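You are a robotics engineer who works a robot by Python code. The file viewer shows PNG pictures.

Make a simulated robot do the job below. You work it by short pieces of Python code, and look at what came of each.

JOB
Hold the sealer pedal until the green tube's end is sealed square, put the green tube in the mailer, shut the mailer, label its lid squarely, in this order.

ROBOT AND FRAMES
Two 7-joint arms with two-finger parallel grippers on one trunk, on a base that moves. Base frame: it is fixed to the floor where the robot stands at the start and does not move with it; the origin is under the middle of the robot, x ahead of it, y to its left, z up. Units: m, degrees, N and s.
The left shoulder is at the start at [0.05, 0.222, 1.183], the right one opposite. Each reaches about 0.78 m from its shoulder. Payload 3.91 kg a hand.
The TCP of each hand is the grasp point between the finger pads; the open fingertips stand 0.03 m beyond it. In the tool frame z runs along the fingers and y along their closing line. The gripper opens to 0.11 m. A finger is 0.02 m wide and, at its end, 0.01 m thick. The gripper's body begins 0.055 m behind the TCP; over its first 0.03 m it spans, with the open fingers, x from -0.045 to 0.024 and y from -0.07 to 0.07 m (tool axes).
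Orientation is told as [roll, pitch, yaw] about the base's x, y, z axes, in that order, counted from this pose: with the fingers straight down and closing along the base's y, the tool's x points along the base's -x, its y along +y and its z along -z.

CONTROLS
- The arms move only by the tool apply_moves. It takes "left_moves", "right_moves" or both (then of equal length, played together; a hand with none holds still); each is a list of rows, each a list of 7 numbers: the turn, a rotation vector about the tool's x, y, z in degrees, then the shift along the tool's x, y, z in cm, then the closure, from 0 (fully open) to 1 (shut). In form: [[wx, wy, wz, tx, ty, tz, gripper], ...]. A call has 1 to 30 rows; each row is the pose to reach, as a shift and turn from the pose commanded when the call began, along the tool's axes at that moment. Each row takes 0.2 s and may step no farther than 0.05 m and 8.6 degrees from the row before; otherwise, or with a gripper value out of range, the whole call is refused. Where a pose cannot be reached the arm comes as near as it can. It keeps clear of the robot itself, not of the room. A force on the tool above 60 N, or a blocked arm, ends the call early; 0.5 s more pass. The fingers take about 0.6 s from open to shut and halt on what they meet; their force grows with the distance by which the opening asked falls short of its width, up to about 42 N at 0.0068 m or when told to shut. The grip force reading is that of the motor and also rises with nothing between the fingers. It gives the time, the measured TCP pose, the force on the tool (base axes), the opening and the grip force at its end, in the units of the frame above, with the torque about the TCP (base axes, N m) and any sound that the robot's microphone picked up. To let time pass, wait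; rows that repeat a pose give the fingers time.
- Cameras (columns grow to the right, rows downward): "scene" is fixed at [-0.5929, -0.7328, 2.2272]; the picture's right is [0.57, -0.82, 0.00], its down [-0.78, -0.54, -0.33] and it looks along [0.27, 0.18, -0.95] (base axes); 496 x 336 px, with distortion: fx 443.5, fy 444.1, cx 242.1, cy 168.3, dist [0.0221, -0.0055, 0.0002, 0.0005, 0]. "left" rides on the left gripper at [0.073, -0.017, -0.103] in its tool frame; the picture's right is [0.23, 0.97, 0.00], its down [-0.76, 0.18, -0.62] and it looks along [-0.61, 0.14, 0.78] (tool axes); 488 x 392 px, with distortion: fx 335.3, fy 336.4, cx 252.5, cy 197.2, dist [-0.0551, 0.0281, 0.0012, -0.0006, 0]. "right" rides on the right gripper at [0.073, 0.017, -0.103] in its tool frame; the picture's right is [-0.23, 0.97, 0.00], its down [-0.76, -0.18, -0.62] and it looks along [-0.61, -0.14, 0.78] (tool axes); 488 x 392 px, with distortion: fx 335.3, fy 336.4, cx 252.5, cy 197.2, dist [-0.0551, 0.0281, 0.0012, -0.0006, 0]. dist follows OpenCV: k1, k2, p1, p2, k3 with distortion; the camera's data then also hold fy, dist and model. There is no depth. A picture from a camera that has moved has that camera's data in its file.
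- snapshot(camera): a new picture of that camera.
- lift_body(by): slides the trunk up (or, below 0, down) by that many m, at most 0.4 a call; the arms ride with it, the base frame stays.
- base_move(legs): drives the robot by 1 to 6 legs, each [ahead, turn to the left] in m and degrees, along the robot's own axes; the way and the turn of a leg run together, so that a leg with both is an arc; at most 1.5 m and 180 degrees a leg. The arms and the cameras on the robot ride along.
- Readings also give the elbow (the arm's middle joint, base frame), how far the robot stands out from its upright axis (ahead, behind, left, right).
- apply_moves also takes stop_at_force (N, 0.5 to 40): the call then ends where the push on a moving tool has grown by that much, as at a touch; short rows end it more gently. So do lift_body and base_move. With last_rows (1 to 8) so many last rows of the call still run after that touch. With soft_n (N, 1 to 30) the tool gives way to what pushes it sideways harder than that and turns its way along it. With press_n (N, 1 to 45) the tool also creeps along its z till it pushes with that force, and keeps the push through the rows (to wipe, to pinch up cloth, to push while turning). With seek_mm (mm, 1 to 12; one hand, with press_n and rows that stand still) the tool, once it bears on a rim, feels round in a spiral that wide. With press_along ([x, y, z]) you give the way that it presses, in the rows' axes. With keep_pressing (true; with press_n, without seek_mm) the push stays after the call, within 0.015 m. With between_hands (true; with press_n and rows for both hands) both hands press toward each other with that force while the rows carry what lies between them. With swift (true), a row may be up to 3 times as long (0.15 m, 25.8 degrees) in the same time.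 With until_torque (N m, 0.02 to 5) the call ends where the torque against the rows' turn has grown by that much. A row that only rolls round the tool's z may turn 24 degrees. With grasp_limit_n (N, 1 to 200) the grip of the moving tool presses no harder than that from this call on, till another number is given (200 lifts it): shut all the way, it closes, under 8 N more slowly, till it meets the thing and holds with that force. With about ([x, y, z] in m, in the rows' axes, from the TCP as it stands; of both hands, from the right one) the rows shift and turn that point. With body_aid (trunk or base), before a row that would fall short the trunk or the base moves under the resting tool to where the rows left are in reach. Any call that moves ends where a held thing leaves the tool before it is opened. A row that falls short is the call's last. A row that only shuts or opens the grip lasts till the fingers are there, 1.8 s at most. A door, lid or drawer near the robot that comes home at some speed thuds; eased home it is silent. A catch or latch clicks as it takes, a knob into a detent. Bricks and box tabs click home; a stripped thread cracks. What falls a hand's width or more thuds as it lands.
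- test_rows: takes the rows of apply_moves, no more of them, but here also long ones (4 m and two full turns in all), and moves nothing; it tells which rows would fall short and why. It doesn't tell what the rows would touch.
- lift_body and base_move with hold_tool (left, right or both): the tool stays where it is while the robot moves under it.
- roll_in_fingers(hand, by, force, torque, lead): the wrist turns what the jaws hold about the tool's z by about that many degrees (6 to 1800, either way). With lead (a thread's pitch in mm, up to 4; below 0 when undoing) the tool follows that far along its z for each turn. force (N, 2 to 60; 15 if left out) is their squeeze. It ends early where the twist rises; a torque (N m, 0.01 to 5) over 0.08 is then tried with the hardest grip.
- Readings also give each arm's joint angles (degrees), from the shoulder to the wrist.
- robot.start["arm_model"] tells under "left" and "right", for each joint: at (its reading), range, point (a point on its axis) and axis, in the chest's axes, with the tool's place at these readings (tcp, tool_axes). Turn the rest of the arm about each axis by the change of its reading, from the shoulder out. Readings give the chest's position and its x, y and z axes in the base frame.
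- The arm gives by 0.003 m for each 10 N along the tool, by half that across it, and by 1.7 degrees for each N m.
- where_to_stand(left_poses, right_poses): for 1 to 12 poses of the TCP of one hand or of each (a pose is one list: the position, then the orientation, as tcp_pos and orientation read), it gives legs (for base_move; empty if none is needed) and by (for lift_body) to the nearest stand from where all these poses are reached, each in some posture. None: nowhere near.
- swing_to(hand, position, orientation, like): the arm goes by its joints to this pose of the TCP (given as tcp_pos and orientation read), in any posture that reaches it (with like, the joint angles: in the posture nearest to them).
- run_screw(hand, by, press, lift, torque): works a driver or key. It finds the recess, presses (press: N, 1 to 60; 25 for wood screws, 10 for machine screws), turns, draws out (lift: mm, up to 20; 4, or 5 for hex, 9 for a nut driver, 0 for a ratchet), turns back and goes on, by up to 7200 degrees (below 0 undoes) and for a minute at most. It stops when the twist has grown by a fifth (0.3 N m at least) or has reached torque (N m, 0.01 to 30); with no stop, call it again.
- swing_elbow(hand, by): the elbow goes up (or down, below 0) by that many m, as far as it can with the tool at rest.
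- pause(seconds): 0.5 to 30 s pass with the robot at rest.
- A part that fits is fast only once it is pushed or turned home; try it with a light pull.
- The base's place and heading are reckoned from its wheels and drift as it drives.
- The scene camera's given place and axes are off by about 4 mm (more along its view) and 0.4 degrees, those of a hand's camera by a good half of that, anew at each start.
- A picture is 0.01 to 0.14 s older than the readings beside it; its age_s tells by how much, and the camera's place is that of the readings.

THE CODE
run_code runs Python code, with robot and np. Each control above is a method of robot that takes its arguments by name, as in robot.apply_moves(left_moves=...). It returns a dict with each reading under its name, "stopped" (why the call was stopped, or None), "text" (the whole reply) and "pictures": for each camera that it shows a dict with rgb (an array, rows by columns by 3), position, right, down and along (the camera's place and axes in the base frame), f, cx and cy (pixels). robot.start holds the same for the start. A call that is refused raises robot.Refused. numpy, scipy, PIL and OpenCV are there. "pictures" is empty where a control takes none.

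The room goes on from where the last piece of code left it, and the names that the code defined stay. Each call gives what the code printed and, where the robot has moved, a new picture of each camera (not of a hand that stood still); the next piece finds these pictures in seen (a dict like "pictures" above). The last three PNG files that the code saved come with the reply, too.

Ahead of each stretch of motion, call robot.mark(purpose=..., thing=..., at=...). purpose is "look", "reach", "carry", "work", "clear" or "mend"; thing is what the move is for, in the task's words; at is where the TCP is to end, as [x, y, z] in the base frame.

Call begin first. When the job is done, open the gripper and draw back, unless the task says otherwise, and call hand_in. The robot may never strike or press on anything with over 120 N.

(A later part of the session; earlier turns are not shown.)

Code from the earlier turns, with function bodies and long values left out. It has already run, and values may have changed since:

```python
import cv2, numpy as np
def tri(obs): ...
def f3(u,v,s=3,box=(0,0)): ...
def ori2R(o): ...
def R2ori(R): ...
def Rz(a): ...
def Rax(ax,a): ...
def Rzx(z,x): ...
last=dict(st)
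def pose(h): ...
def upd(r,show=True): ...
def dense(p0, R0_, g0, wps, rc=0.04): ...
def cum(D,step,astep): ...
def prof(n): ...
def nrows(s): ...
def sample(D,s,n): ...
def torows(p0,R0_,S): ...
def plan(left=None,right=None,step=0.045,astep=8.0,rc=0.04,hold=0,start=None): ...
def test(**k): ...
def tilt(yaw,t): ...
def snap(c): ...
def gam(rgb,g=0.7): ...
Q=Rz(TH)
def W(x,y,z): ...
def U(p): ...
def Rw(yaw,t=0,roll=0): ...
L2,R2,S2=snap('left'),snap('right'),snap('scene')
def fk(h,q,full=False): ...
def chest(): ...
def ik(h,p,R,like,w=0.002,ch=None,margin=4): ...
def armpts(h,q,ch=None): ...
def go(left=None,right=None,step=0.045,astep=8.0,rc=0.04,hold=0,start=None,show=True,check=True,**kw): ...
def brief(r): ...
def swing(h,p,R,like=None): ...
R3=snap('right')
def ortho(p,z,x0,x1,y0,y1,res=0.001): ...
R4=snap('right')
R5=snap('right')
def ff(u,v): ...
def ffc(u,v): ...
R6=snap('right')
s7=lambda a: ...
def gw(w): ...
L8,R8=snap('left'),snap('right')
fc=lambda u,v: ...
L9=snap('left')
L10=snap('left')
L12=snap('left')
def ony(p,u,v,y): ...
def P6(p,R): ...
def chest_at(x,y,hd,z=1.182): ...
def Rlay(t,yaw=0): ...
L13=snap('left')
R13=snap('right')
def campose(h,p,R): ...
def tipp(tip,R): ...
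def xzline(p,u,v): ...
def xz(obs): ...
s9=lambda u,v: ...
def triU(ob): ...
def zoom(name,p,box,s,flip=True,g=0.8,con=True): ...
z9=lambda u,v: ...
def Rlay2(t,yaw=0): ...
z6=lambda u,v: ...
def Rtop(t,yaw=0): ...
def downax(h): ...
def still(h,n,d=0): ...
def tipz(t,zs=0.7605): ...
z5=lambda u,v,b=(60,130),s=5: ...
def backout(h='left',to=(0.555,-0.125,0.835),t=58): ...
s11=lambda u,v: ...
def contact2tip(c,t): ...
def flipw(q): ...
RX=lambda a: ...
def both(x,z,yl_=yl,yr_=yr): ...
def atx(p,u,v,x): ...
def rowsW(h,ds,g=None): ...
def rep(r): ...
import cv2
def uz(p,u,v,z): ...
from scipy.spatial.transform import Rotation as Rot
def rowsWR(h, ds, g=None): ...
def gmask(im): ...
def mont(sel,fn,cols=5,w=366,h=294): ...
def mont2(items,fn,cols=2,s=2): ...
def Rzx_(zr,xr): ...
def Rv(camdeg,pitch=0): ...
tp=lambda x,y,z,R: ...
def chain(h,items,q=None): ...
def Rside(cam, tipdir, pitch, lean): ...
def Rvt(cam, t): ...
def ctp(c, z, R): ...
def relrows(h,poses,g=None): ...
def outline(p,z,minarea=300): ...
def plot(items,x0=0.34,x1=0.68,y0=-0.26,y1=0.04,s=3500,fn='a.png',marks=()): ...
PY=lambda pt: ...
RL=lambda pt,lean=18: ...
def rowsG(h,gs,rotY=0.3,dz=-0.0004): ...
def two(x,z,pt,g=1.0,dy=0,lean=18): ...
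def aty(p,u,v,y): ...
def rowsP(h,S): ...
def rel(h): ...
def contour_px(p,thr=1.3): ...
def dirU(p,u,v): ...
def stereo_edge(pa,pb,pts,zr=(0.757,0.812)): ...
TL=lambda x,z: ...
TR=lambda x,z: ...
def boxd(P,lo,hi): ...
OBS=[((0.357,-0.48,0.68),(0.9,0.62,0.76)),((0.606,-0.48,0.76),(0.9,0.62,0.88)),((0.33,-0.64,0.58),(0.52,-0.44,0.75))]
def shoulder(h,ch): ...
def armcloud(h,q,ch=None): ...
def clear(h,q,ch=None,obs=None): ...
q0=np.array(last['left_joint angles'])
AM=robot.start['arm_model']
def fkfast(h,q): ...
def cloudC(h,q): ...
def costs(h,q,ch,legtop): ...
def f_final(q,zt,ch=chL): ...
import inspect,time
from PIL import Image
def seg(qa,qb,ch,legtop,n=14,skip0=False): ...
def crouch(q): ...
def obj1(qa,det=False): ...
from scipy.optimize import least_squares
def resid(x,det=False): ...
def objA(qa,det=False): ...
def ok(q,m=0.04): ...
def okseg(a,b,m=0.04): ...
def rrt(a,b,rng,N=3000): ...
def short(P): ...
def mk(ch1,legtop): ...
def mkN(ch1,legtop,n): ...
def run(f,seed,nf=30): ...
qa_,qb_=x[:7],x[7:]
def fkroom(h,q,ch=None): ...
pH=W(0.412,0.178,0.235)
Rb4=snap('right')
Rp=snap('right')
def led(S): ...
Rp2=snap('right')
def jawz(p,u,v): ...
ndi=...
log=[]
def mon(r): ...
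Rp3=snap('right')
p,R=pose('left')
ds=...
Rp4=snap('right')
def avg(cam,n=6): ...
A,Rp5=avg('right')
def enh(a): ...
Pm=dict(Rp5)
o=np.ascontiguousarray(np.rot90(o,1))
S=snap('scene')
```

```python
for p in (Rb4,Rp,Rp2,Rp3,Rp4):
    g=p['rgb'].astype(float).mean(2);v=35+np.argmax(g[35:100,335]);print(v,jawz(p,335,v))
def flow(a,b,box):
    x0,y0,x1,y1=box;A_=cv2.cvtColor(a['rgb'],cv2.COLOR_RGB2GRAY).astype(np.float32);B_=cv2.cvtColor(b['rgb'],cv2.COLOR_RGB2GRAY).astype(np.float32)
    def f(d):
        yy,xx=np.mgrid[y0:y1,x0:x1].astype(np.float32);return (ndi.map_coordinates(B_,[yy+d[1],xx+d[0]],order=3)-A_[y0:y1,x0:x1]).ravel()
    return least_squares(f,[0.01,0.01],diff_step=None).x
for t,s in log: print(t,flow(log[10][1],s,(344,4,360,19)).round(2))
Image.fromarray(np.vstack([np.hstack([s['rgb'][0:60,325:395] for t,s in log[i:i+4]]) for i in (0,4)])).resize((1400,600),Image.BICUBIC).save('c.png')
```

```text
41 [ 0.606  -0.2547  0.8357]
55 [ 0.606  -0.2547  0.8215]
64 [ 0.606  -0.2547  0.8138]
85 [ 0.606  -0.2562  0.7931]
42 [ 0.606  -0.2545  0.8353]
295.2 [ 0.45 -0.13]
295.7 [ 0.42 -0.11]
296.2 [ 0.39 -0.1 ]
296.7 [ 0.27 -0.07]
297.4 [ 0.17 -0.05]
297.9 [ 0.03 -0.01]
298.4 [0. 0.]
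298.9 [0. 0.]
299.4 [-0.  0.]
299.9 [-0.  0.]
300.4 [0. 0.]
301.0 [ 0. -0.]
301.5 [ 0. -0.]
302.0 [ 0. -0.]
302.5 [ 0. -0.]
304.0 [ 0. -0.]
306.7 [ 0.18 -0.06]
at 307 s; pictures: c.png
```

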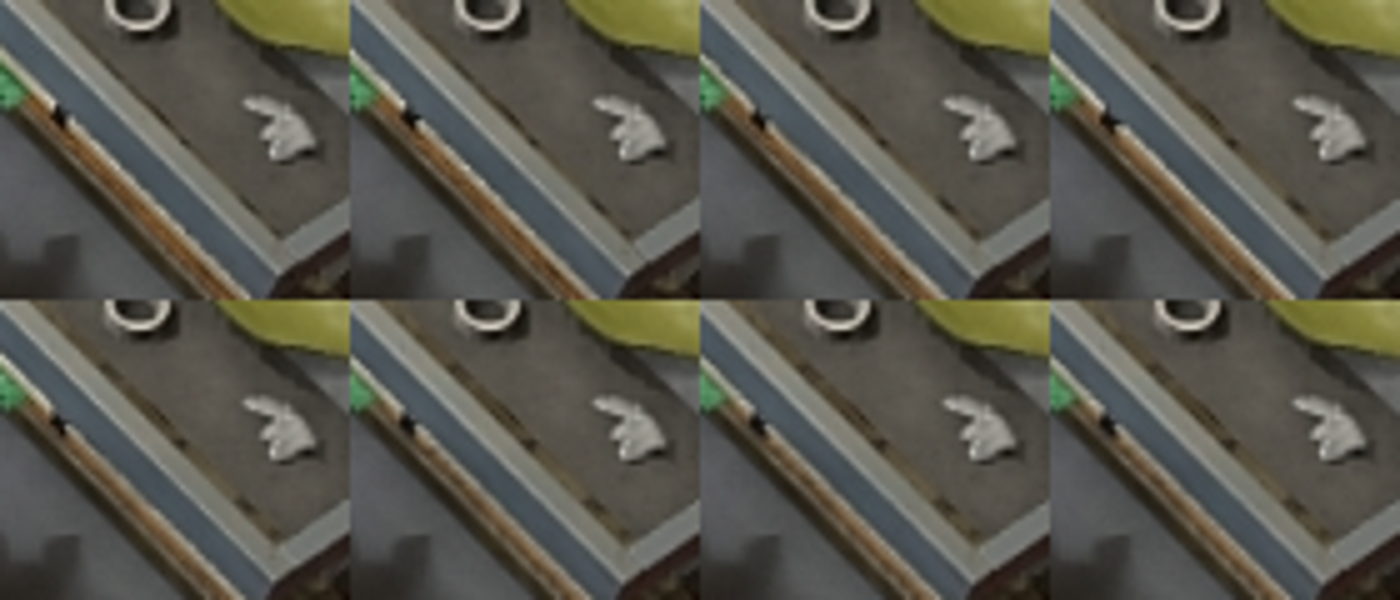

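```python
ql=np.array(last['left_joint angles']);chN=chest()
r_,d,s,l,T=seg(ql,qb_,chN,0.45,14);print(r_.min(0).round(3),d,s,T.round(2).T)
p,R=fkroom('left',qb_)
robot.mark(purpose='clear',thing='sealer pedal',at=[float(v) for v in p])
r=swing('left',p,R,qb_)
pts,t,R=fkfast('right',q0);print([round(float(np.linalg.norm(a-b)),3) for a,b in [(pts[1],pts[3]),(pts[3],pts[5]),(pts[5],t)]])
for k,v in list(globals().items()):
    if isinstance(v,dict) and 'rgb' in v and k[0] in 'LR' and U(v['position'])[1]<-0.3: print(k,U(v['position']).round(2),U(v['along']).round(2),end=' | ')
```

```text
[0.05  0.048] 0.05156658124356962 0.012055442998921806 [[0.41 0.38 0.36 0.33 0.31 0.28 0.26 0.24 0.22 0.21 0.19 0.18 0.17 0.16]
 [0.17 0.19 0.21 0.23 0.25 0.27 0.29 0.31 0.33 0.35 0.37 0.39 0.41 0.43]
 [0.23 0.22 0.22 0.22 0.22 0.22 0.23 0.23 0.24 0.25 0.26 0.28 0.29 0.31]]
t 308.8 stopped: None
left U [0.1616 0.4274 0.3087] ori [49.2 27.7  6.9] F [-0.2  0.8  0.3] w 0.0 g 32.6 q [-49.4, 66.1, -31.1, 112.1, -141.6, 87.6, -104.5]
right U [ 0.4835 -0.1975  0.8863] ori [ -0.3  64.9 179.8] F [-0.3 -0.6 -0.3] w 0.0998 g 0.2 q [131.0, 14.0, -101.4, 88.4, -100.9, 43.6, 58.3]
[0.298, 0.289, 0.19]
R0 [ 0.12 -0.45  1.37] [ 0.62  0.05 -0.78] | L2 [ 0.1  -0.38  1.32] [ 0.45 -0.63 -0.63] | R3 [-0.13 -0.38  1.22] [ 0.08 -0.62 -0.78] | L3 [ 0.11 -0.56  1.33] [ 0.7   0.51 -0.5 ] | R4 [-0.11 -0.4   1.29] [-0.47 -0.68 -0.56] | R5 [-0.01 -0.39  1.01] [ 0.04 -0.75 -0.67] | R6 [ 0.01 -0.47  0.98] [ 0.01 -0.63 -0.78] | R7 [ 0.01 -0.46  0.98] [ 0.01 -0.63 -0.78] | L8 [ 0.05 -0.51  1.03] [-0.26 -0.56 -0.79] | R8 [-0.11 -0.65  1.07] [-0.49 -0.38 -0.79] | L9 [ 0.05 -0.46  0.98] [-0.27 -0.57 -0.78] | L10 [-0.09 -0.54  0.98] [ 0.61  0.15 -0.78] | L11 [-0.09 -0.54  0.98] [ 0.61  0.15 -0.78] | L12 [-0.08 -0.46  1.06] [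 0.61  0.14 -0.78] | L13 [ 0.   -0.44  1.21] [ 0.53 -0.33 -0.78] | R13 [-0.17 -0.46  1.18] [-0.03 -0.62 -0.78] | R15 [ 0.19 -0.35  0.98] [ 0.91  0.01 -0.41] | R16 [ 0.19 -0.35  0.99] [ 0.91  0.01 -0.41] | R17 [ 0.19 -0.35  0.98] [ 0.91  0.01 -0.41] | R18 [ 0.19 -0.35  0.99] [ 0.91  0.01 -0.41] | R19 [ 0.19 -0.35  0.99] [ 0.91  0.01 -0.41] | R20 [ 0.19 -0.35  0.98] [ 0.91  0.01 -0.41] | R21 [ 0.2  -0.35  0.99] [ 0.91  0.01 -0.41] |
at 309 s; pictures: scene, left
```

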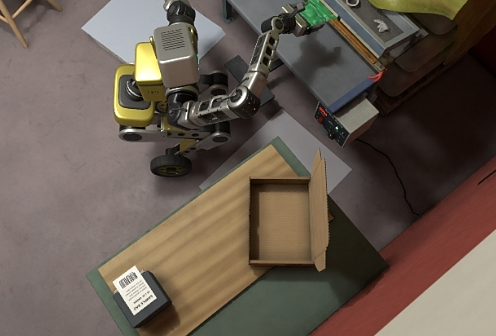

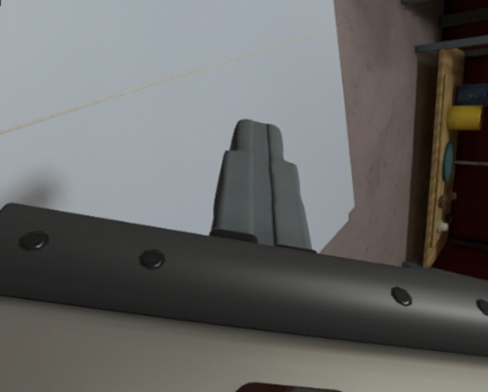

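```python
def sheet(name,ps,s=1.5,cols=2):
    ims=[np.ascontiguousarray(np.rot90(p['rgb'],2)) for p in ps]
    while len(ims)%cols: ims.append(np.zeros_like(ims[0]))
    a=np.vstack([np.hstack(ims[i:i+cols]) for i in range(0,len(ims),cols)])
    Image.fromarray(a).resize((int(a.shape[1]*s),int(a.shape[0]*s)),Image.LANCZOS).save(name)
sheet('a.png',[L2,R3,R4,R5]);sheet('b.png',[R6,L8,R8,L9]);sheet('c.png',[L10,L12,L13,R13])
```

```text
at 309 s; pictures: a.png, b.png, c.png
```

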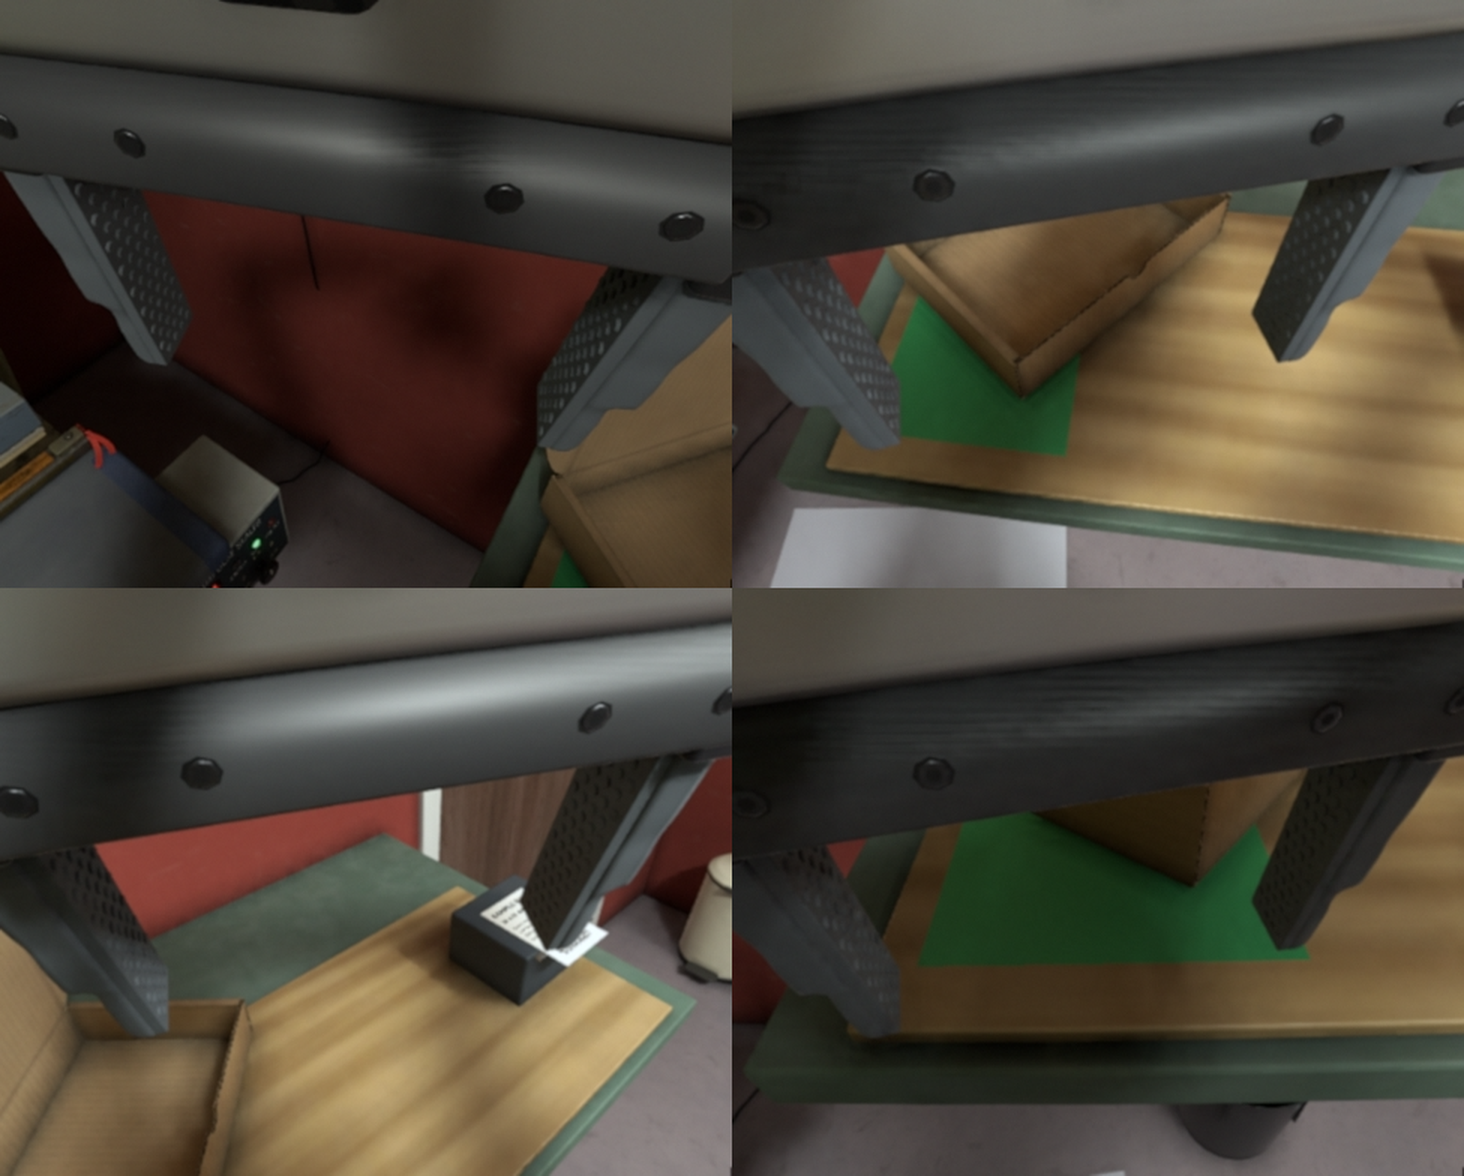

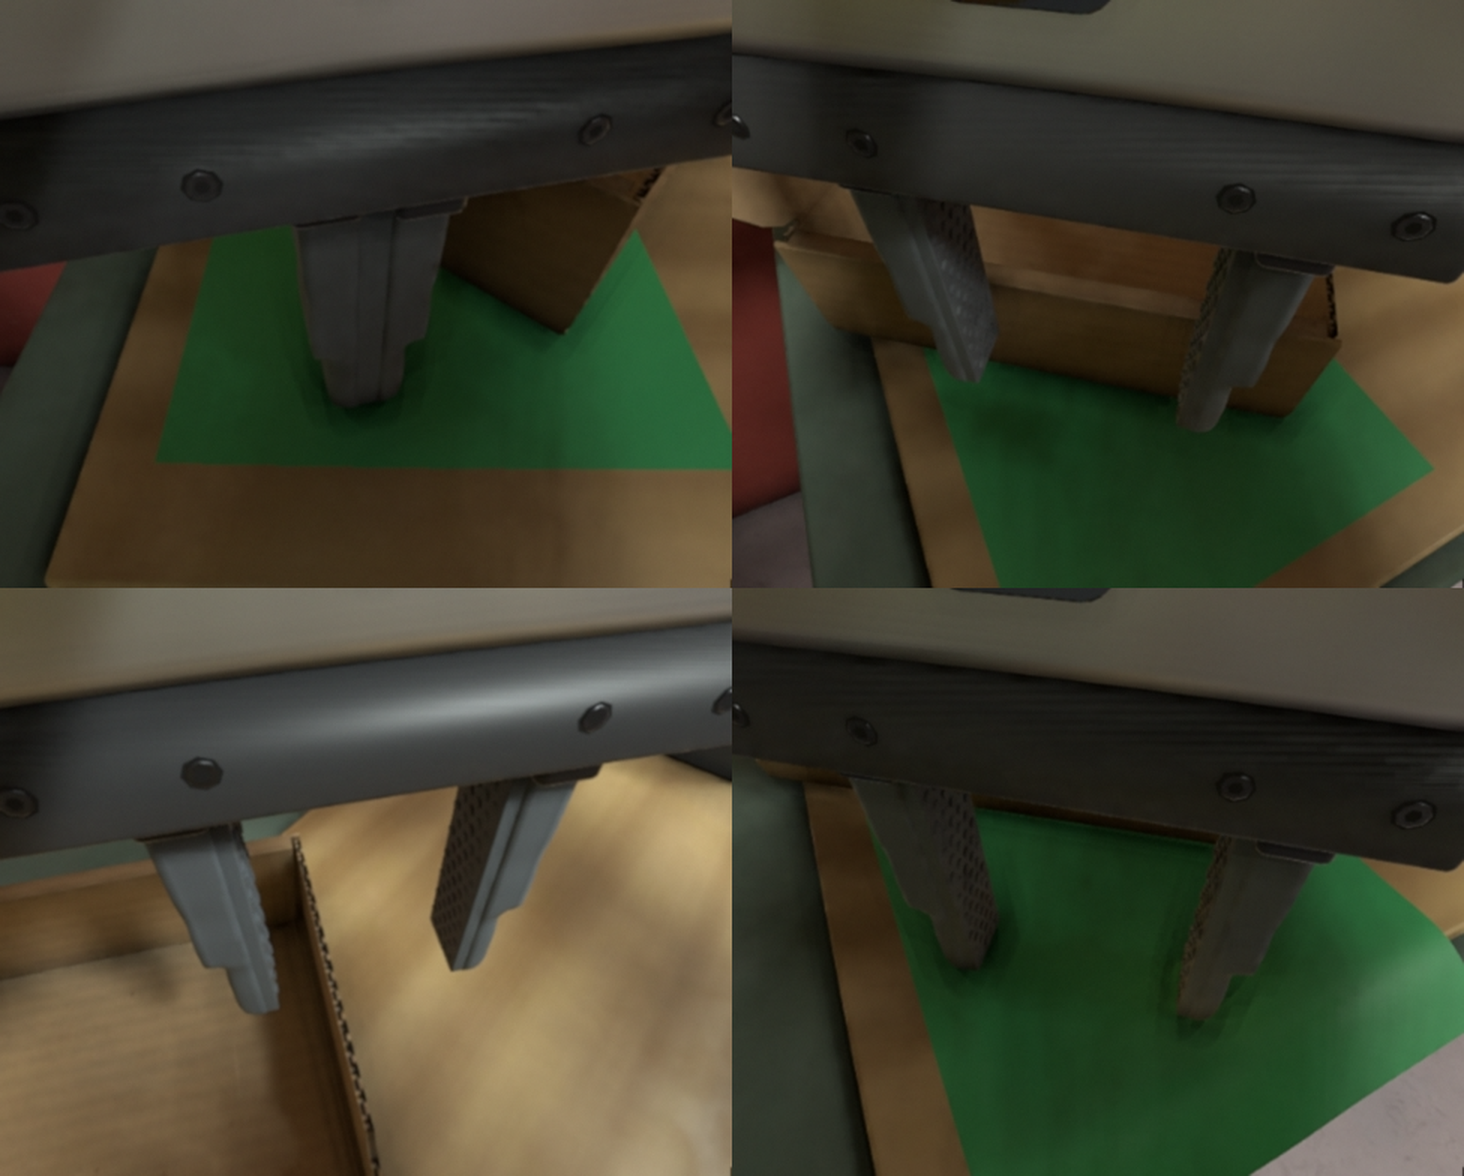

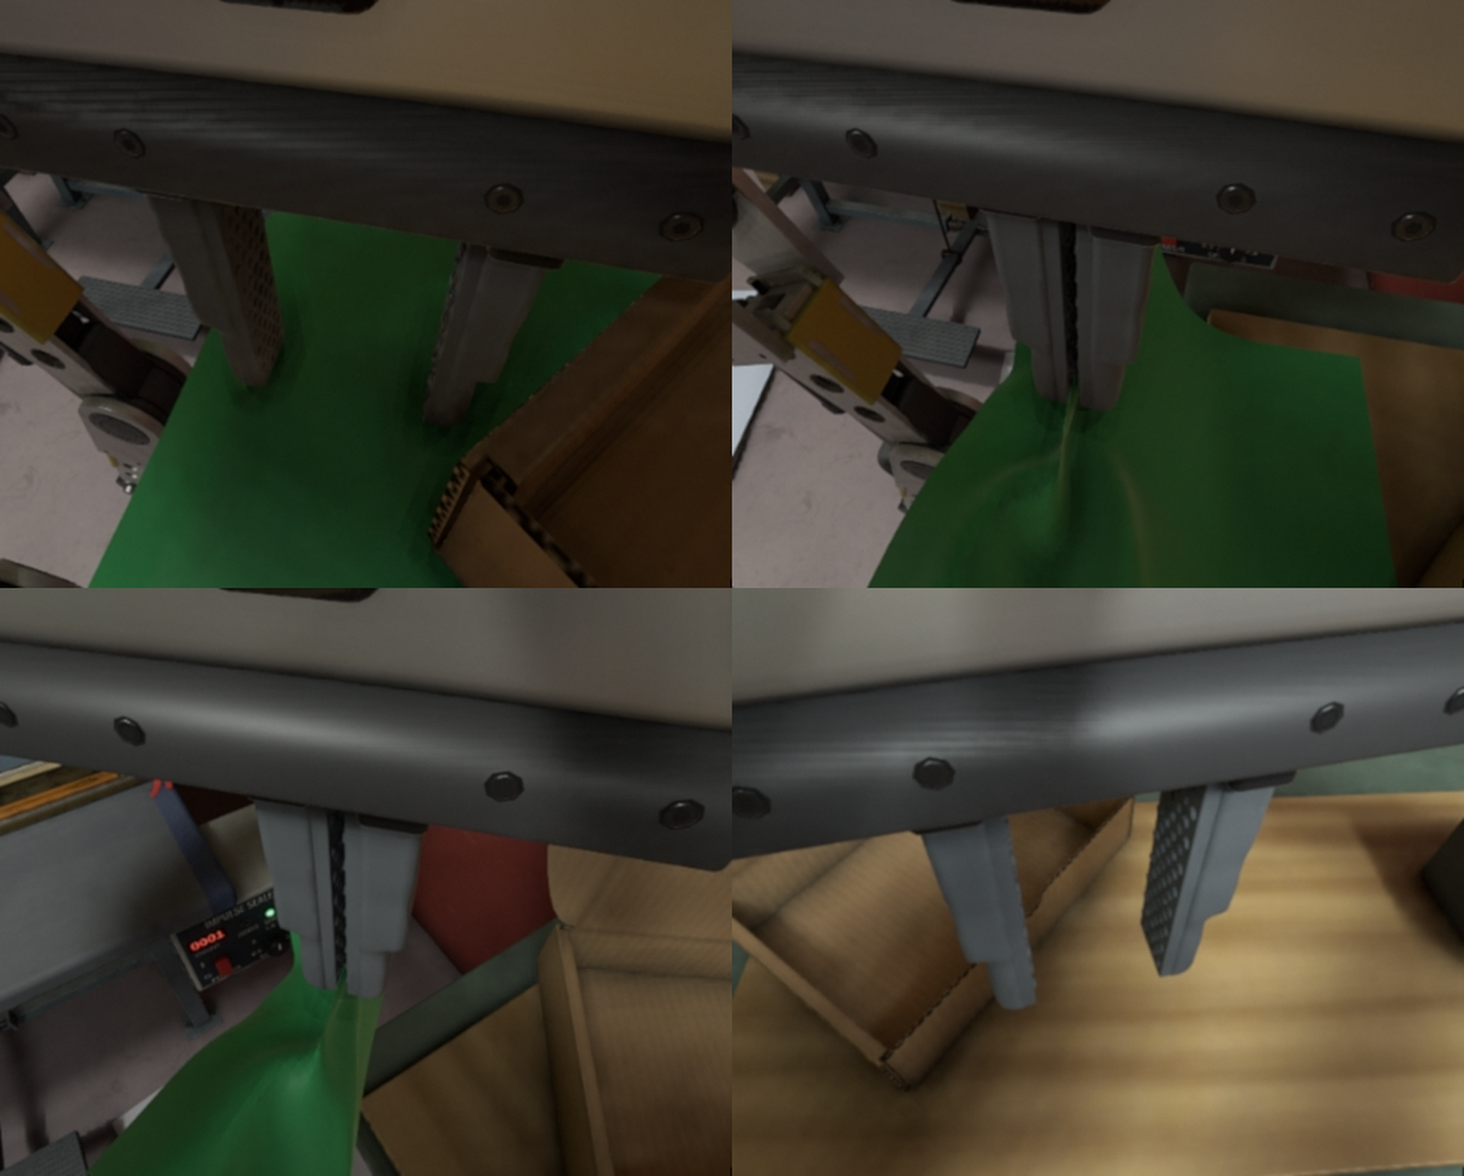

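```python
A,S=avg('scene',8)
Image.fromarray(A[140:285,235:345].astype(np.uint8)).resize((880,1160),Image.BICUBIC).save('s.png')
Image.fromarray(np.clip(A[255:335,100:185]*1.1,0,255).astype(np.uint8)).resize((1020,960),Image.BICUBIC).save('d.png')
for k in ['L14','R14','L13','R13']:
    p=globals()[k];print(k,U(p['position']).round(2),U(p['along']).round(2))
print(U(S['position']))
```

```text
L14 [ 0.27 -0.15  1.2 ] [ 0.57  0.26 -0.78]
R14 [ 0.19 -0.3   1.18] [ 0.5  -0.38 -0.78]
L13 [ 0.   -0.44  1.21] [ 0.53 -0.33 -0.78]
R13 [-0.17 -0.46  1.18] [-0.03 -0.62 -0.78]
[-0.3405 -0.879   2.2272]
at 309 s; pictures: s.png, d.png
```

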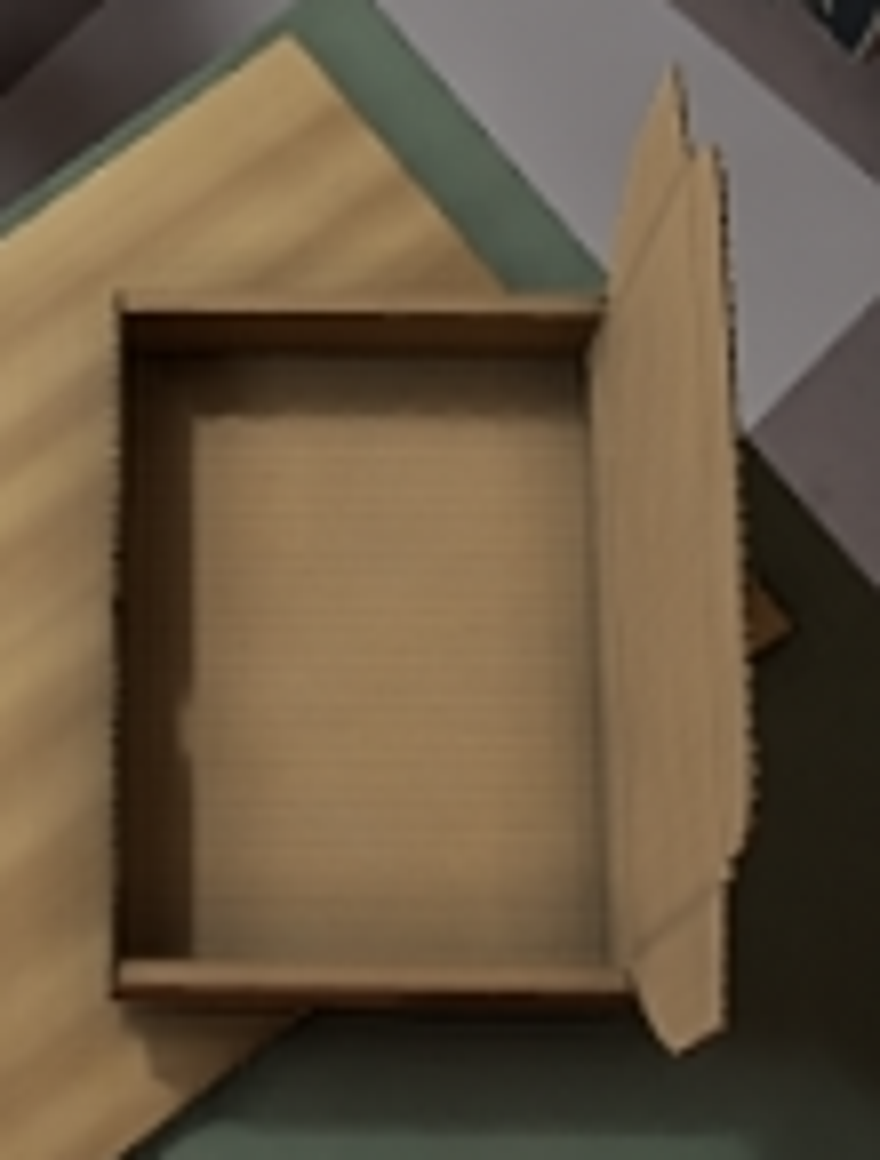

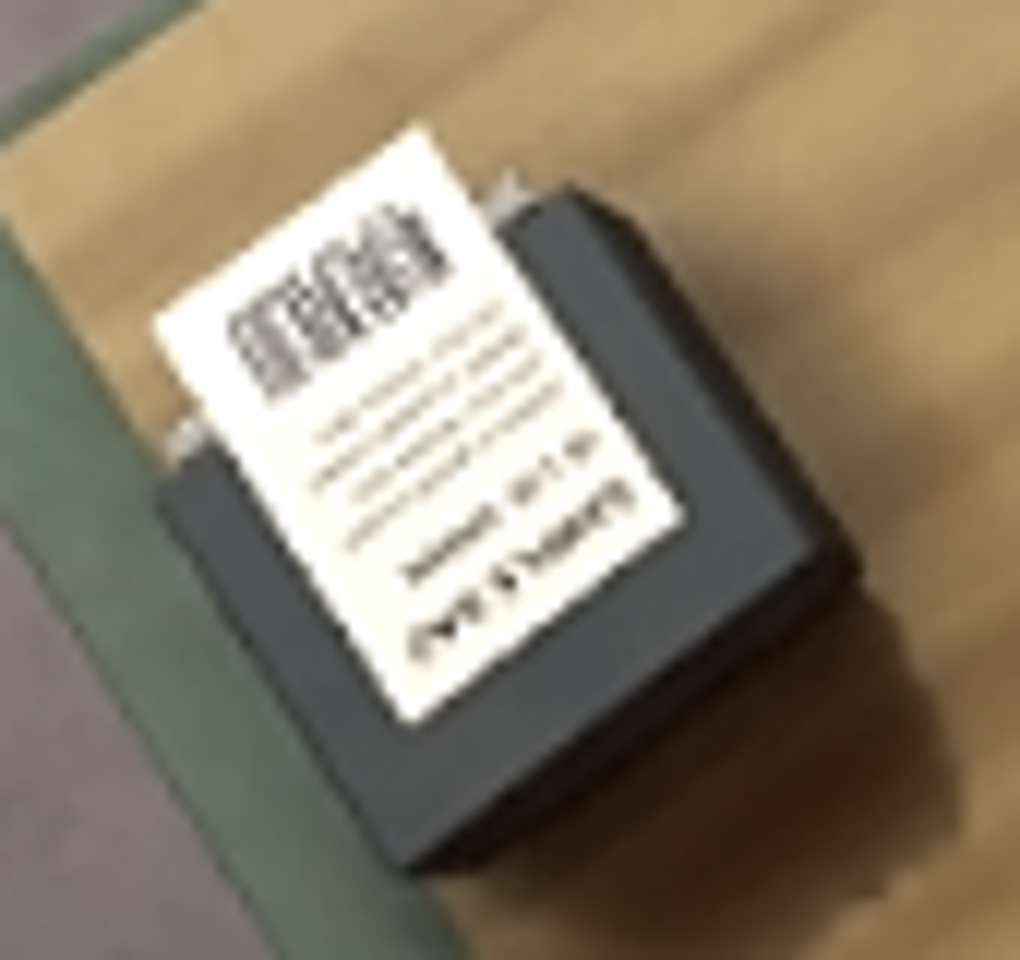

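```python
sp=lambda x,y:(235+x/8-0.5,140+y/8-0.5)
for n,(x,y) in dict(nf=(113,291),nb=(606,297),ff=(110,998),fb=(640,992),nfi=(122,313),ffi=(120,962),nbi=(603,316),fbi=(626,966)).items(): print(n,uz(S,*sp(x,y),0.904).round(4))
c0=np.array([-0.057,-0.553,0.904]);ew=np.array([-0.617,-0.787,0]);ed=np.array([0.787,-0.617,0])
def onplane(p,u,v,P0,n):
    o=U(p['position']);d=dirU(p,u,v);return o+d*((P0-o)@n)/(d@n)
H=c0+0.192*ed
for a in (92,96,100,104):
    l=-ed*np.cos(np.radians(a))+np.array([0,0,1])*np.sin(np.radians(a));n=np.cross(l,ew)
    print(a,{k:(round((onplane(S,*sp(*xy),H,n)-H)@ew,3),round((onplane(S,*sp(*xy),H,n)-H)@l,3)) for k,xy in dict(nl=(693,160),fl=(725,880),nw=(674,62),fw=(724,1028),fw2=(676,1055),nw2=(632,160),nf=(716,148),ff=(748,835)).items()})
fl=lambda x,y:(487-x/1.5,391-y/1.5)
print('bin',uz(R5,*fl(1240-732,1160-588),0.0),uz(R5,*fl(1185-732,1120-588),0.0),uz(R5,*fl(1295-732,1120-588),0.0))
print('sheet',[uz(S,u/3,v/3,0).round(2) for u,v in [(847,327),(1055,510),(598,560)]])
sheet('a.png',[R5,R3,L12,R13])
```

```text
nf [-0.0616 -0.5502  0.904 ]
nb [ 0.0899 -0.6698  0.904 ]
ff [-0.2296 -0.7644  0.904 ]
fb [-0.0741 -0.8811  0.904 ]
nfi [-0.0644 -0.5595  0.904 ]
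ffi [-0.2187 -0.7564  0.904 ]
nbi [ 0.0839 -0.6751  0.904 ]
fbi [-0.0721 -0.8708  0.904 ]
92 {'nl': (np.float64(-0.002), np.float64(0.147)), 'fl': (np.float64(0.249), np.float64(0.138)), 'nw': (np.float64(-0.048), np.float64(0.124)), 'fw': (np.float64(0.295), np.float64(0.124)), 'fw2': (np.float64(0.296), np.float64(0.044)), 'nw2': (np.float64(-0.041), np.float64(0.041)), 'nf': (np.float64(0.007), np.float64(0.183)), 'ff': (np.float64(0.24), np.float64(0.175))}
96 {'nl': (np.float64(-0.015), np.float64(0.112)), 'fl': (np.float64(0.244), np.float64(0.105)), 'nw': (np.float64(-0.06), np.float64(0.094)), 'fw': (np.float64(0.292), np.float64(0.094)), 'fw2': (np.float64(0.295), np.float64(0.033)), 'nw2': (np.float64(-0.045), np.float64(0.031)), 'nf': (np.float64(-0.009), np.float64(0.141)), 'ff': (np.float64(0.233), np.float64(0.134))}
100 {'nl': (np.float64(-0.023), np.float64(0.091)), 'fl': (np.float64(0.241), np.float64(0.085)), 'nw': (np.float64(-0.068), np.float64(0.076)), 'fw': (np.float64(0.29), np.float64(0.076)), 'fw2': (np.float64(0.294), np.float64(0.027)), 'nw2': (np.float64(-0.047), np.float64(0.024)), 'nf': (np.float64(-0.019), np.float64(0.115)), 'ff': (np.float64(0.229), np.float64(0.109))}
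104 {'nl': (np.float64(-0.029), np.float64(0.077)), 'fl': (np.float64(0.238), np.float64(0.072)), 'nw': (np.float64(-0.073), np.float64(0.064)), 'fw': (np.float64(0.288), np.float64(0.064)), 'fw2': (np.float64(0.293), np.float64(0.022)), 'nw2': (np.float64(-0.049), np.float64(0.021)), 'nf': (np.float64(-0.026), np.float64(0.097)), 'ff': (np.float64(0.226), np.float64(0.093))}
bin [-0.2615 -0.7342  0.    ] [-0.1691 -0.8087  0.    ] [-0.3836 -0.8064  0.    ]
sheet [array([ 0.52, -0.13,  0.  ]), array([ 0.58, -0.63,  0.  ]), array([-0.11, -0.22,  0.  ])]
at 309 s; pictures: a.png
```

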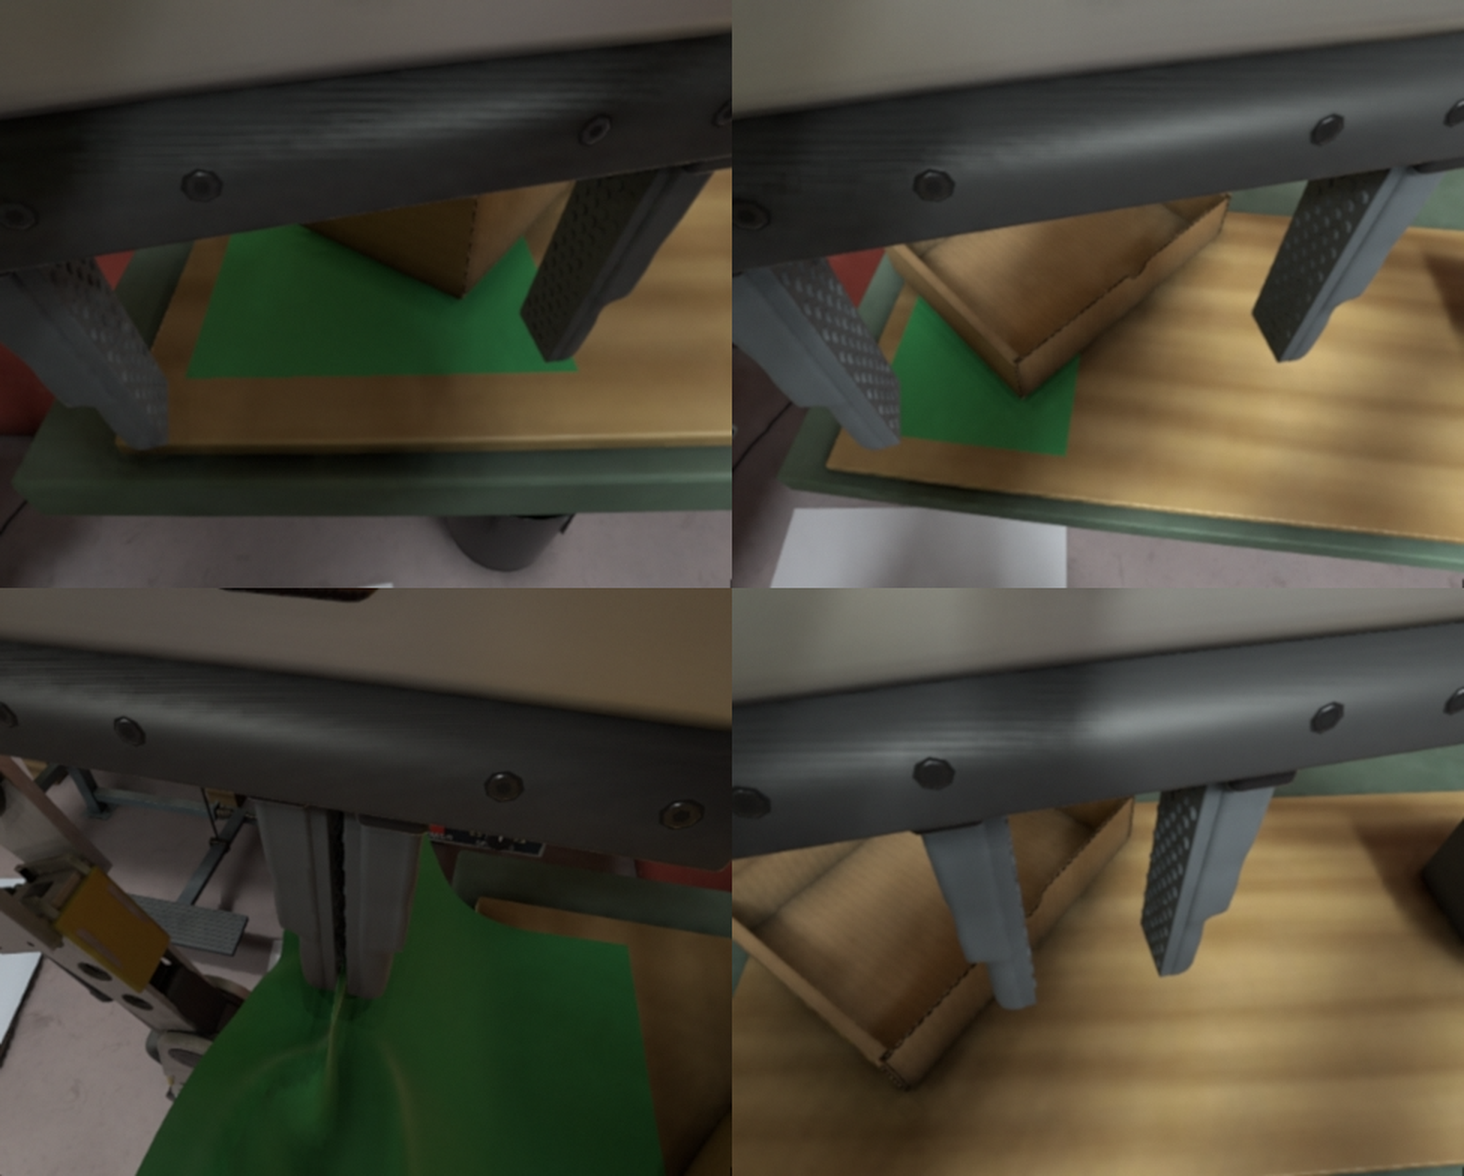

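```python
Hm=np.array([0.011,-0.775,0.904]);mw=np.array([-0.615,-0.7885,0]);mf=np.array([-0.7885,0.615,0]);Z=np.array([0,0,1.])
def lidax(a):
    a=np.radians(a);return mf*np.cos(a)+Z*np.sin(a), mf*np.sin(a)-Z*np.cos(a)
def wingpose(sg,a,b,tau=25,s=0.145,d=0.035,hw=0.121,back=0.0):
    l,n=lidax(a);b=np.radians(b);t=np.radians(tau);dw=sg*mw*np.cos(b)+n*np.sin(b)
    z=-(l*np.cos(t)+dw*np.sin(t));x=l*np.sin(t)-dw*np.cos(t)
    return W(*(Hm+sg*hw*mw+s*l+d*dw-back*z)),Rzx_(z,x)
def mpose(w_,f_,h_,pitch,camtop=True,yaw=0):
    p=np.radians(pitch);d=-(Rz(yaw)@mf);z=d*np.cos(p)-Z*np.sin(p);x=d*np.sin(p)+Z*np.cos(p)
    R=Rzx_(z,x if camtop else -x);return W(*(Hm+w_*mw+f_*mf+h_*Z))-0.03*R[:,2],R
TOBS=[((-0.635,-1.02,0.79),(0.12,-0.48,0.85)),((-0.57,-0.70,0.85),(-0.45,-0.60,0.93))]
def costT(h,q,ch,obs=TOBS):
    P,r,t,R=cloudC(h,q); PW=(Q.T@(ch[0][:,None]+ch[1]@P.T)).T
    env=min((boxd(PW[:15],lo,hi)-r[:15]).min() for lo,hi in obs)
    Ps,rs=P[3:],r[3:]
    me=min((boxd(Ps,(-0.14,-0.14,-0.3),(0.13,0.14,0.38))-rs).min(),(boxd(Ps,(-0.18,-0.2,-0.7),(0.16,0.2,-0.3))-rs).min())
    return env,me
LIM={h:np.array(AM[h]['range'],float) for h in('left','right')}
def ikf(h,p,R,like,ch,w=0.002,margin=5):
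    c,Rc=ch;pl=Rc.T@(np.array(p)-c);Rl=Rc.T@R;rg=LIM[h];like=np.clip(np.array(like,float),rg[:,0]+margin+.1,rg[:,1]-margin-.1)
    def f(q):
        _,P,Rr=fkfast(h,q);E=Rl.T@Rr;return np.r_[(P-pl)*100,Rot.from_matrix(E).as_rotvec()*20,w*(q-like)]
    s=least_squares(f,like,bounds=(rg[:,0]+margin,rg[:,1]-margin),max_nfev=40);e=s.fun
    return s.x,np.linalg.norm(e[:3])+np.degrees(np.linalg.norm(e[3:6])/20)*0.3
def chainf(h,poses,ch,seeds):
    best=None
    for sd in seeds:
        q=sd;qs=[];err=0;cl=1
        for i,(p,R) in enumerate(poses):
            q2,e=ikf(h,p,R,q,ch);err=max(err,e)
            if i and np.abs(q2-q).max()>100: err=max(err,1)
            q=q2;qs.append(q);cl=min(cl,*costT(h,q,ch))
        mg=min((np.minimum(np.array(qs)-LIM[h][:,0],LIM[h][:,1]-np.array(qs))).min(),30)
        sc=err+max(0,0.04-cl)*20-mg*0.005
        if best is None or sc<best[0]:best=(sc,err,cl,mg,np.array(qs))
    return best
seeds=[np.array(s,float) for s in ([40,30,-40,80,-90,30,0],[40,30,-40,80,90,-30,0],[60,40,-80,90,0,40,90],[20,50,-30,90,-30,-40,-90])]
PL=[wingpose(-1,90,0),wingpose(-1,76,50),wingpose(-1,62,100),wingpose(-1,35,92),mpose(-0.02,0.18,0.12,50),mpose(-0.02,0.19,0.03,40)]
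PR=[wingpose(1,62,0,15),wingpose(1,62,50,15),wingpose(1,62,100,15),wingpose(1,35,92,15),mpose(0.04,0.14,0.04,60)]
t0=time.time()
for st in [(-0.25,-0.22,-75,1.182),(-0.30,-0.21,-68,1.182),(-0.2,-0.22,-80,1.182),(-0.32,-0.22,-75,1.182),(-0.28,-0.22,-72,1.24)]:
    ch=chest_at(*st);a=chainf('left',PL,ch,seeds);b=chainf('right',PR,ch,seeds)
    print(st,np.round(a[:4],2),np.round(b[:4],2),round(time.time()-t0))
    print(a[4].round(0),b[4].round(0),sep='\n')
```

```text
(-0.25, -0.22, -75, 1.182) [0.95 0.85 0.03 5.  ] [-0.03  0.    0.04  6.09] 4
[[  67.   51.  -50.   96.  -96.   88.  -14.]
 [  60.   42.  -53.  124. -139.  104.   54.]
 [  99.   22. -109.  115. -127.  110.  139.]
 [ 104.  -11. -142.  111. -121.  110.  167.]
 [ 112.    0. -108.  100. -100.   97.  133.]
 [ 102.  -11. -121.   97. -111.   97.  146.]]
[[  89.   14.  -85.   43.  -74.   68. -105.]
 [  87.   28.  -88.   73.  -87.   50.  -37.]
 [  80.   29.  -81.   88. -119.   55.   38.]
 [  48.   39.  -65.  100. -158.   27.   41.]
 [  68.   25.  -71.   99. -125.   76.   32.]]
(-0.3, -0.21, -68, 1.182) [-0.02  0.    0.04  5.  ] [0.53 0.   0.01 5.  ] 9
[[  73.   41.  -55.   79.  -96.   89.  -27.]
 [  62.   38.  -53.  113. -138.   97.   43.]
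 [  86.   24.  -96.  108. -143.  110.  120.]
 [ 100.   -4. -141.  108. -137.  110.  158.]
 [ 107.    2. -105.   97. -108.   96.  124.]
 [  98.   -7. -117.   96. -121.   97.  137.]]
[[  89.   16.  -85.   42.  -76.   67. -101.]
 [  86.   30.  -87.   72.  -91.   50.  -32.]
 [  80.   30.  -80.   86. -122.   57.   41.]
 [  38.   35.  -50.  100. -159.   33.   33.]
 [  58.   21.  -58.   96. -134.   84.   29.]]
(-0.2, -0.22, -80, 1.182) [2.23 1.96 0.02 5.  ] [-0.08  0.01  0.05 17.28] 17
[[  64.   55.  -49.  107.  -97.   87.   -4.]
 [  63.   42.  -58.  128. -138.  110.   65.]
 [ 104.   16. -114.  115. -117.  110.  149.]
 [ 105.  -16. -141.  107. -111.  110.  167.]
 [ 113.   -4. -109.   97.  -95.   98.  138.]
 [ 103.  -16. -121.   92. -105.   98.  149.]]
[[  89.   12.  -84.   42.  -73.   70. -110.]
 [  87.   28.  -88.   72.  -82.   50.  -45.]
 [  81.   30.  -82.   88. -114.   53.   31.]
 [  50.   41.  -67.   99. -147.   22.   31.]
 [  70.   28.  -75.  102. -120.   72.   29.]]
(-0.32, -0.22, -75, 1.182) [1.86 1.89 0.06 5.  ] [0.76 0.26 0.01 5.  ] 24
[[  67.   55.  -48.   86.  -94.   89.  -27.]
 [  54.   52.  -45.  121. -135.   96.   44.]
 [  90.   37. -100.  118. -140.  110.  125.]
 [ 102.    7. -142.  117. -137.  110.  160.]
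 [ 110.   13. -109.  108. -106.   97.  129.]
 [ 100.    3. -120.  106. -120.   98.  144.]]
[[  90.  -10.  -80.    9.  -75.   71. -116.]
 [  85.   15.  -84.   61.  -91.   51.  -36.]
 [  80.   15.  -79.   75. -122.   57.   37.]
 [  44.   24.  -57.   92. -159.   33.   31.]
 [  62.    9.  -62.   87. -135.   82.   27.]]
(-0.28, -0.22, -72, 1.24) [1.87 1.9  0.04 5.  ] [-0.    0.    0.04  5.  ] 29
[[  62.   49.  -53.   90.  -99.   82.  -23.]
 [  49.   42.  -51.  119. -147.   95.   47.]
 [  82.   25. -103.  110. -145.  110.  130.]
 [  91.   -4. -142.  104. -137.  110.  161.]
 [ 101.    2. -109.  100. -112.   97.  133.]
 [  90.   -8. -122.   94. -125.   98.  144.]]
[[  84.   13.  -86.   42.  -76.   62. -105.]
 [  80.   27.  -88.   71.  -92.   44.  -35.]
 [  70.   26.  -77.   84. -129.   54.   39.]
 [  32.   30.  -49.   93. -159.   25.   25.]
 [  50.   19.  -58.   95. -140.   79.   25.]]
at 309 s; pictures: none, as the robot has not moved
```

```python
seedsL=[np.array(s,float) for s in ([70,40,-55,80,-96,88,-20],[30,30,-20,90,60,-60,-100],[20,60,-10,90,-60,60,-40])]
seedsR=[np.array(s,float) for s in ([89,15,-85,42,-75,68,-105],[60,15,-40,42,80,-60,60])]
t0=time.time()
for tl in (10,20):
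  PL=[wingpose(-1,90,0,tl),wingpose(-1,76,50,tl),wingpose(-1,62,97,tl),wingpose(-1,50,92,tl),wingpose(-1,38,90,tl),mpose(-0.02,0.18,0.12,55,yaw=-30),mpose(-0.02,0.19,0.03,45,yaw=-30)]
  PR=[wingpose(1,62,0,12),wingpose(1,62,50,12),wingpose(1,62,97,12),wingpose(1,38,90,12),mpose(0.04,0.14,0.04,60)]
  for st in [(-0.28,-0.20,-62,1.182),(-0.25,-0.20,-62,1.182),(-0.27,-0.20,-68,1.182),(-0.27,-0.20,-64,1.13)]:
    ch=chest_at(*st);a=chainf('left',PL,ch,seedsL);b=chainf('right',PR,ch,seedsR)
    print(tl,st,np.round(a[:4],2),np.round(b[:4],2),round(time.time()-t0))
    if st[0]==-0.28: print(a[4].round(0),b[4].round(0),sep='\n')
```

```text
10 (-0.28, -0.2, -62, 1.182) [-0.02  0.    0.06  5.  ] [-0.03  0.    0.08  7.34] 3
[[  83.   21.  -64.   61. -102.   98.  -28.]
 [  73.   22.  -61.   93. -127.  104.   41.]
 [  74.   14.  -75.   98. -143.  110.  100.]
 [  75.   14.  -88.  105. -152.  110.  106.]
 [  82.    9. -107.  105. -154.  110.  121.]
 [  88.    6.  -84.  100. -126.   94.   85.]
 [  79.    5.  -98.  104. -148.   89.   98.]]
[[  90.   32.  -87.   57.  -79.   65.  -94.]
 [  87.   42.  -88.   79.  -92.   52.  -29.]
 [  83.   42.  -83.   91. -115.   57.   38.]
 [  55.   54.  -71.  105. -157.   32.   52.]
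 [  71.   39.  -75.  104. -122.   73.   40.]]
10 (-0.25, -0.2, -62, 1.182) [-0.02  0.    0.05  5.  ] [-0.04  0.    0.08  8.62] 5
10 (-0.27, -0.2, -68, 1.182) [-0.02  0.    0.07  5.  ] [-0.06  0.    0.08 12.69] 8
10 (-0.27, -0.2, -64, 1.13) [-0.02  0.    0.07  5.  ] [-0.08  0.    0.07 17.13] 10
20 (-0.28, -0.2, -62, 1.182) [-0.02  0.    0.06  5.  ] [-0.03  0.    0.08  7.34] 12
[[  79.   26.  -60.   68. -100.   92.  -28.]
 [  68.   25.  -58.  102. -137.   99.   41.]
 [  78.   14.  -84.  100. -148.  110.  106.]
 [  83.   11. -101.  105. -153.  110.  116.]
 [  91.    1. -122.  104. -149.  110.  135.]
 [  97.    6.  -93.  100. -119.   86.   90.]
 [  87.    3. -105.  104. -141.   84.  105.]]
[[  90.   32.  -87.   57.  -79.   65.  -94.]
 [  87.   42.  -88.   79.  -92.   52.  -29.]
 [  83.   42.  -83.   91. -115.   57.   38.]
 [  55.   54.  -71.  105. -157.   32.   52.]
 [  71.   39.  -75.  104. -122.   73.   40.]]
20 (-0.25, -0.2, -62, 1.182) [-0.02  0.    0.04  5.  ] [-0.04  0.    0.08  8.62] 15
20 (-0.27, -0.2, -68, 1.182) [-0.02  0.    0.06  5.  ] [-0.06  0.    0.08 12.69] 18
20 (-0.27, -0.2, -64, 1.13) [-0.02  0.    0.06  5.  ] [-0.08  0.    0.07 17.13] 20
at 309 s; pictures: none, as the robot has not moved
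```

```python
Rp=snap('right')
o=np.ascontiguousarray(np.rot90(ortho(Rp,0.764,0.48,0.66,-0.27,-0.03,0.0002),1))
for x in np.arange(0.50,0.66,0.02): v=int((0.66-x)/0.0002);cv2.line(o,(0,v),(1200,v),(255,255,255),1);cv2.putText(o,'%.2f'%x,(2,v-2),0,0.6,(255,255,0),1)
for y in np.arange(-0.26,-0.03,0.02): u=int((-0.03-y)/0.0002);cv2.line(o,(u,0),(u,900),(255,255,255),1);cv2.putText(o,'%.2f'%y,(u+2,890),0,0.6,(255,255,0),1)
Image.fromarray(o).save('o.png')
qr=np.array(last['right_joint angles']);chN=chest()
for t,x,z in [(50,0.52,0.84),(35,0.54,0.80),(25,0.548,0.76),(25,0.50,0.80),(25,0.47,0.86)]:
    R=Rtop(t);qr,e=ikf('right',tp(x,-0.148,z,R),R,qr,chN);print(t,qr.round(0),round(e,2),round(clear('right',qr,chN,OBS[1:]),3),armpts('right',qr)[0].round(2))
```

```text
50 [128.   2. -97.  74. -86.  57.  46.] 0.0 0.075 [ 0.12 -0.31  0.94]
35 [122. -10. -94.  50. -76.  71.  29.] 0.0 0.053 [ 0.16 -0.27  0.91]
25 [115. -18. -90.  36. -78.  80.  21.] 0.73 0.037 [ 0.18 -0.24  0.88]
25 [121. -10. -88.  49. -76.  85.  28.] 0.0 0.092 [ 0.16 -0.27  0.91]
25 [127.  -9. -84.  47. -73.  91.  27.] 0.0 0.122 [ 0.14 -0.26  0.94]
at 309 s; pictures: o.png
```

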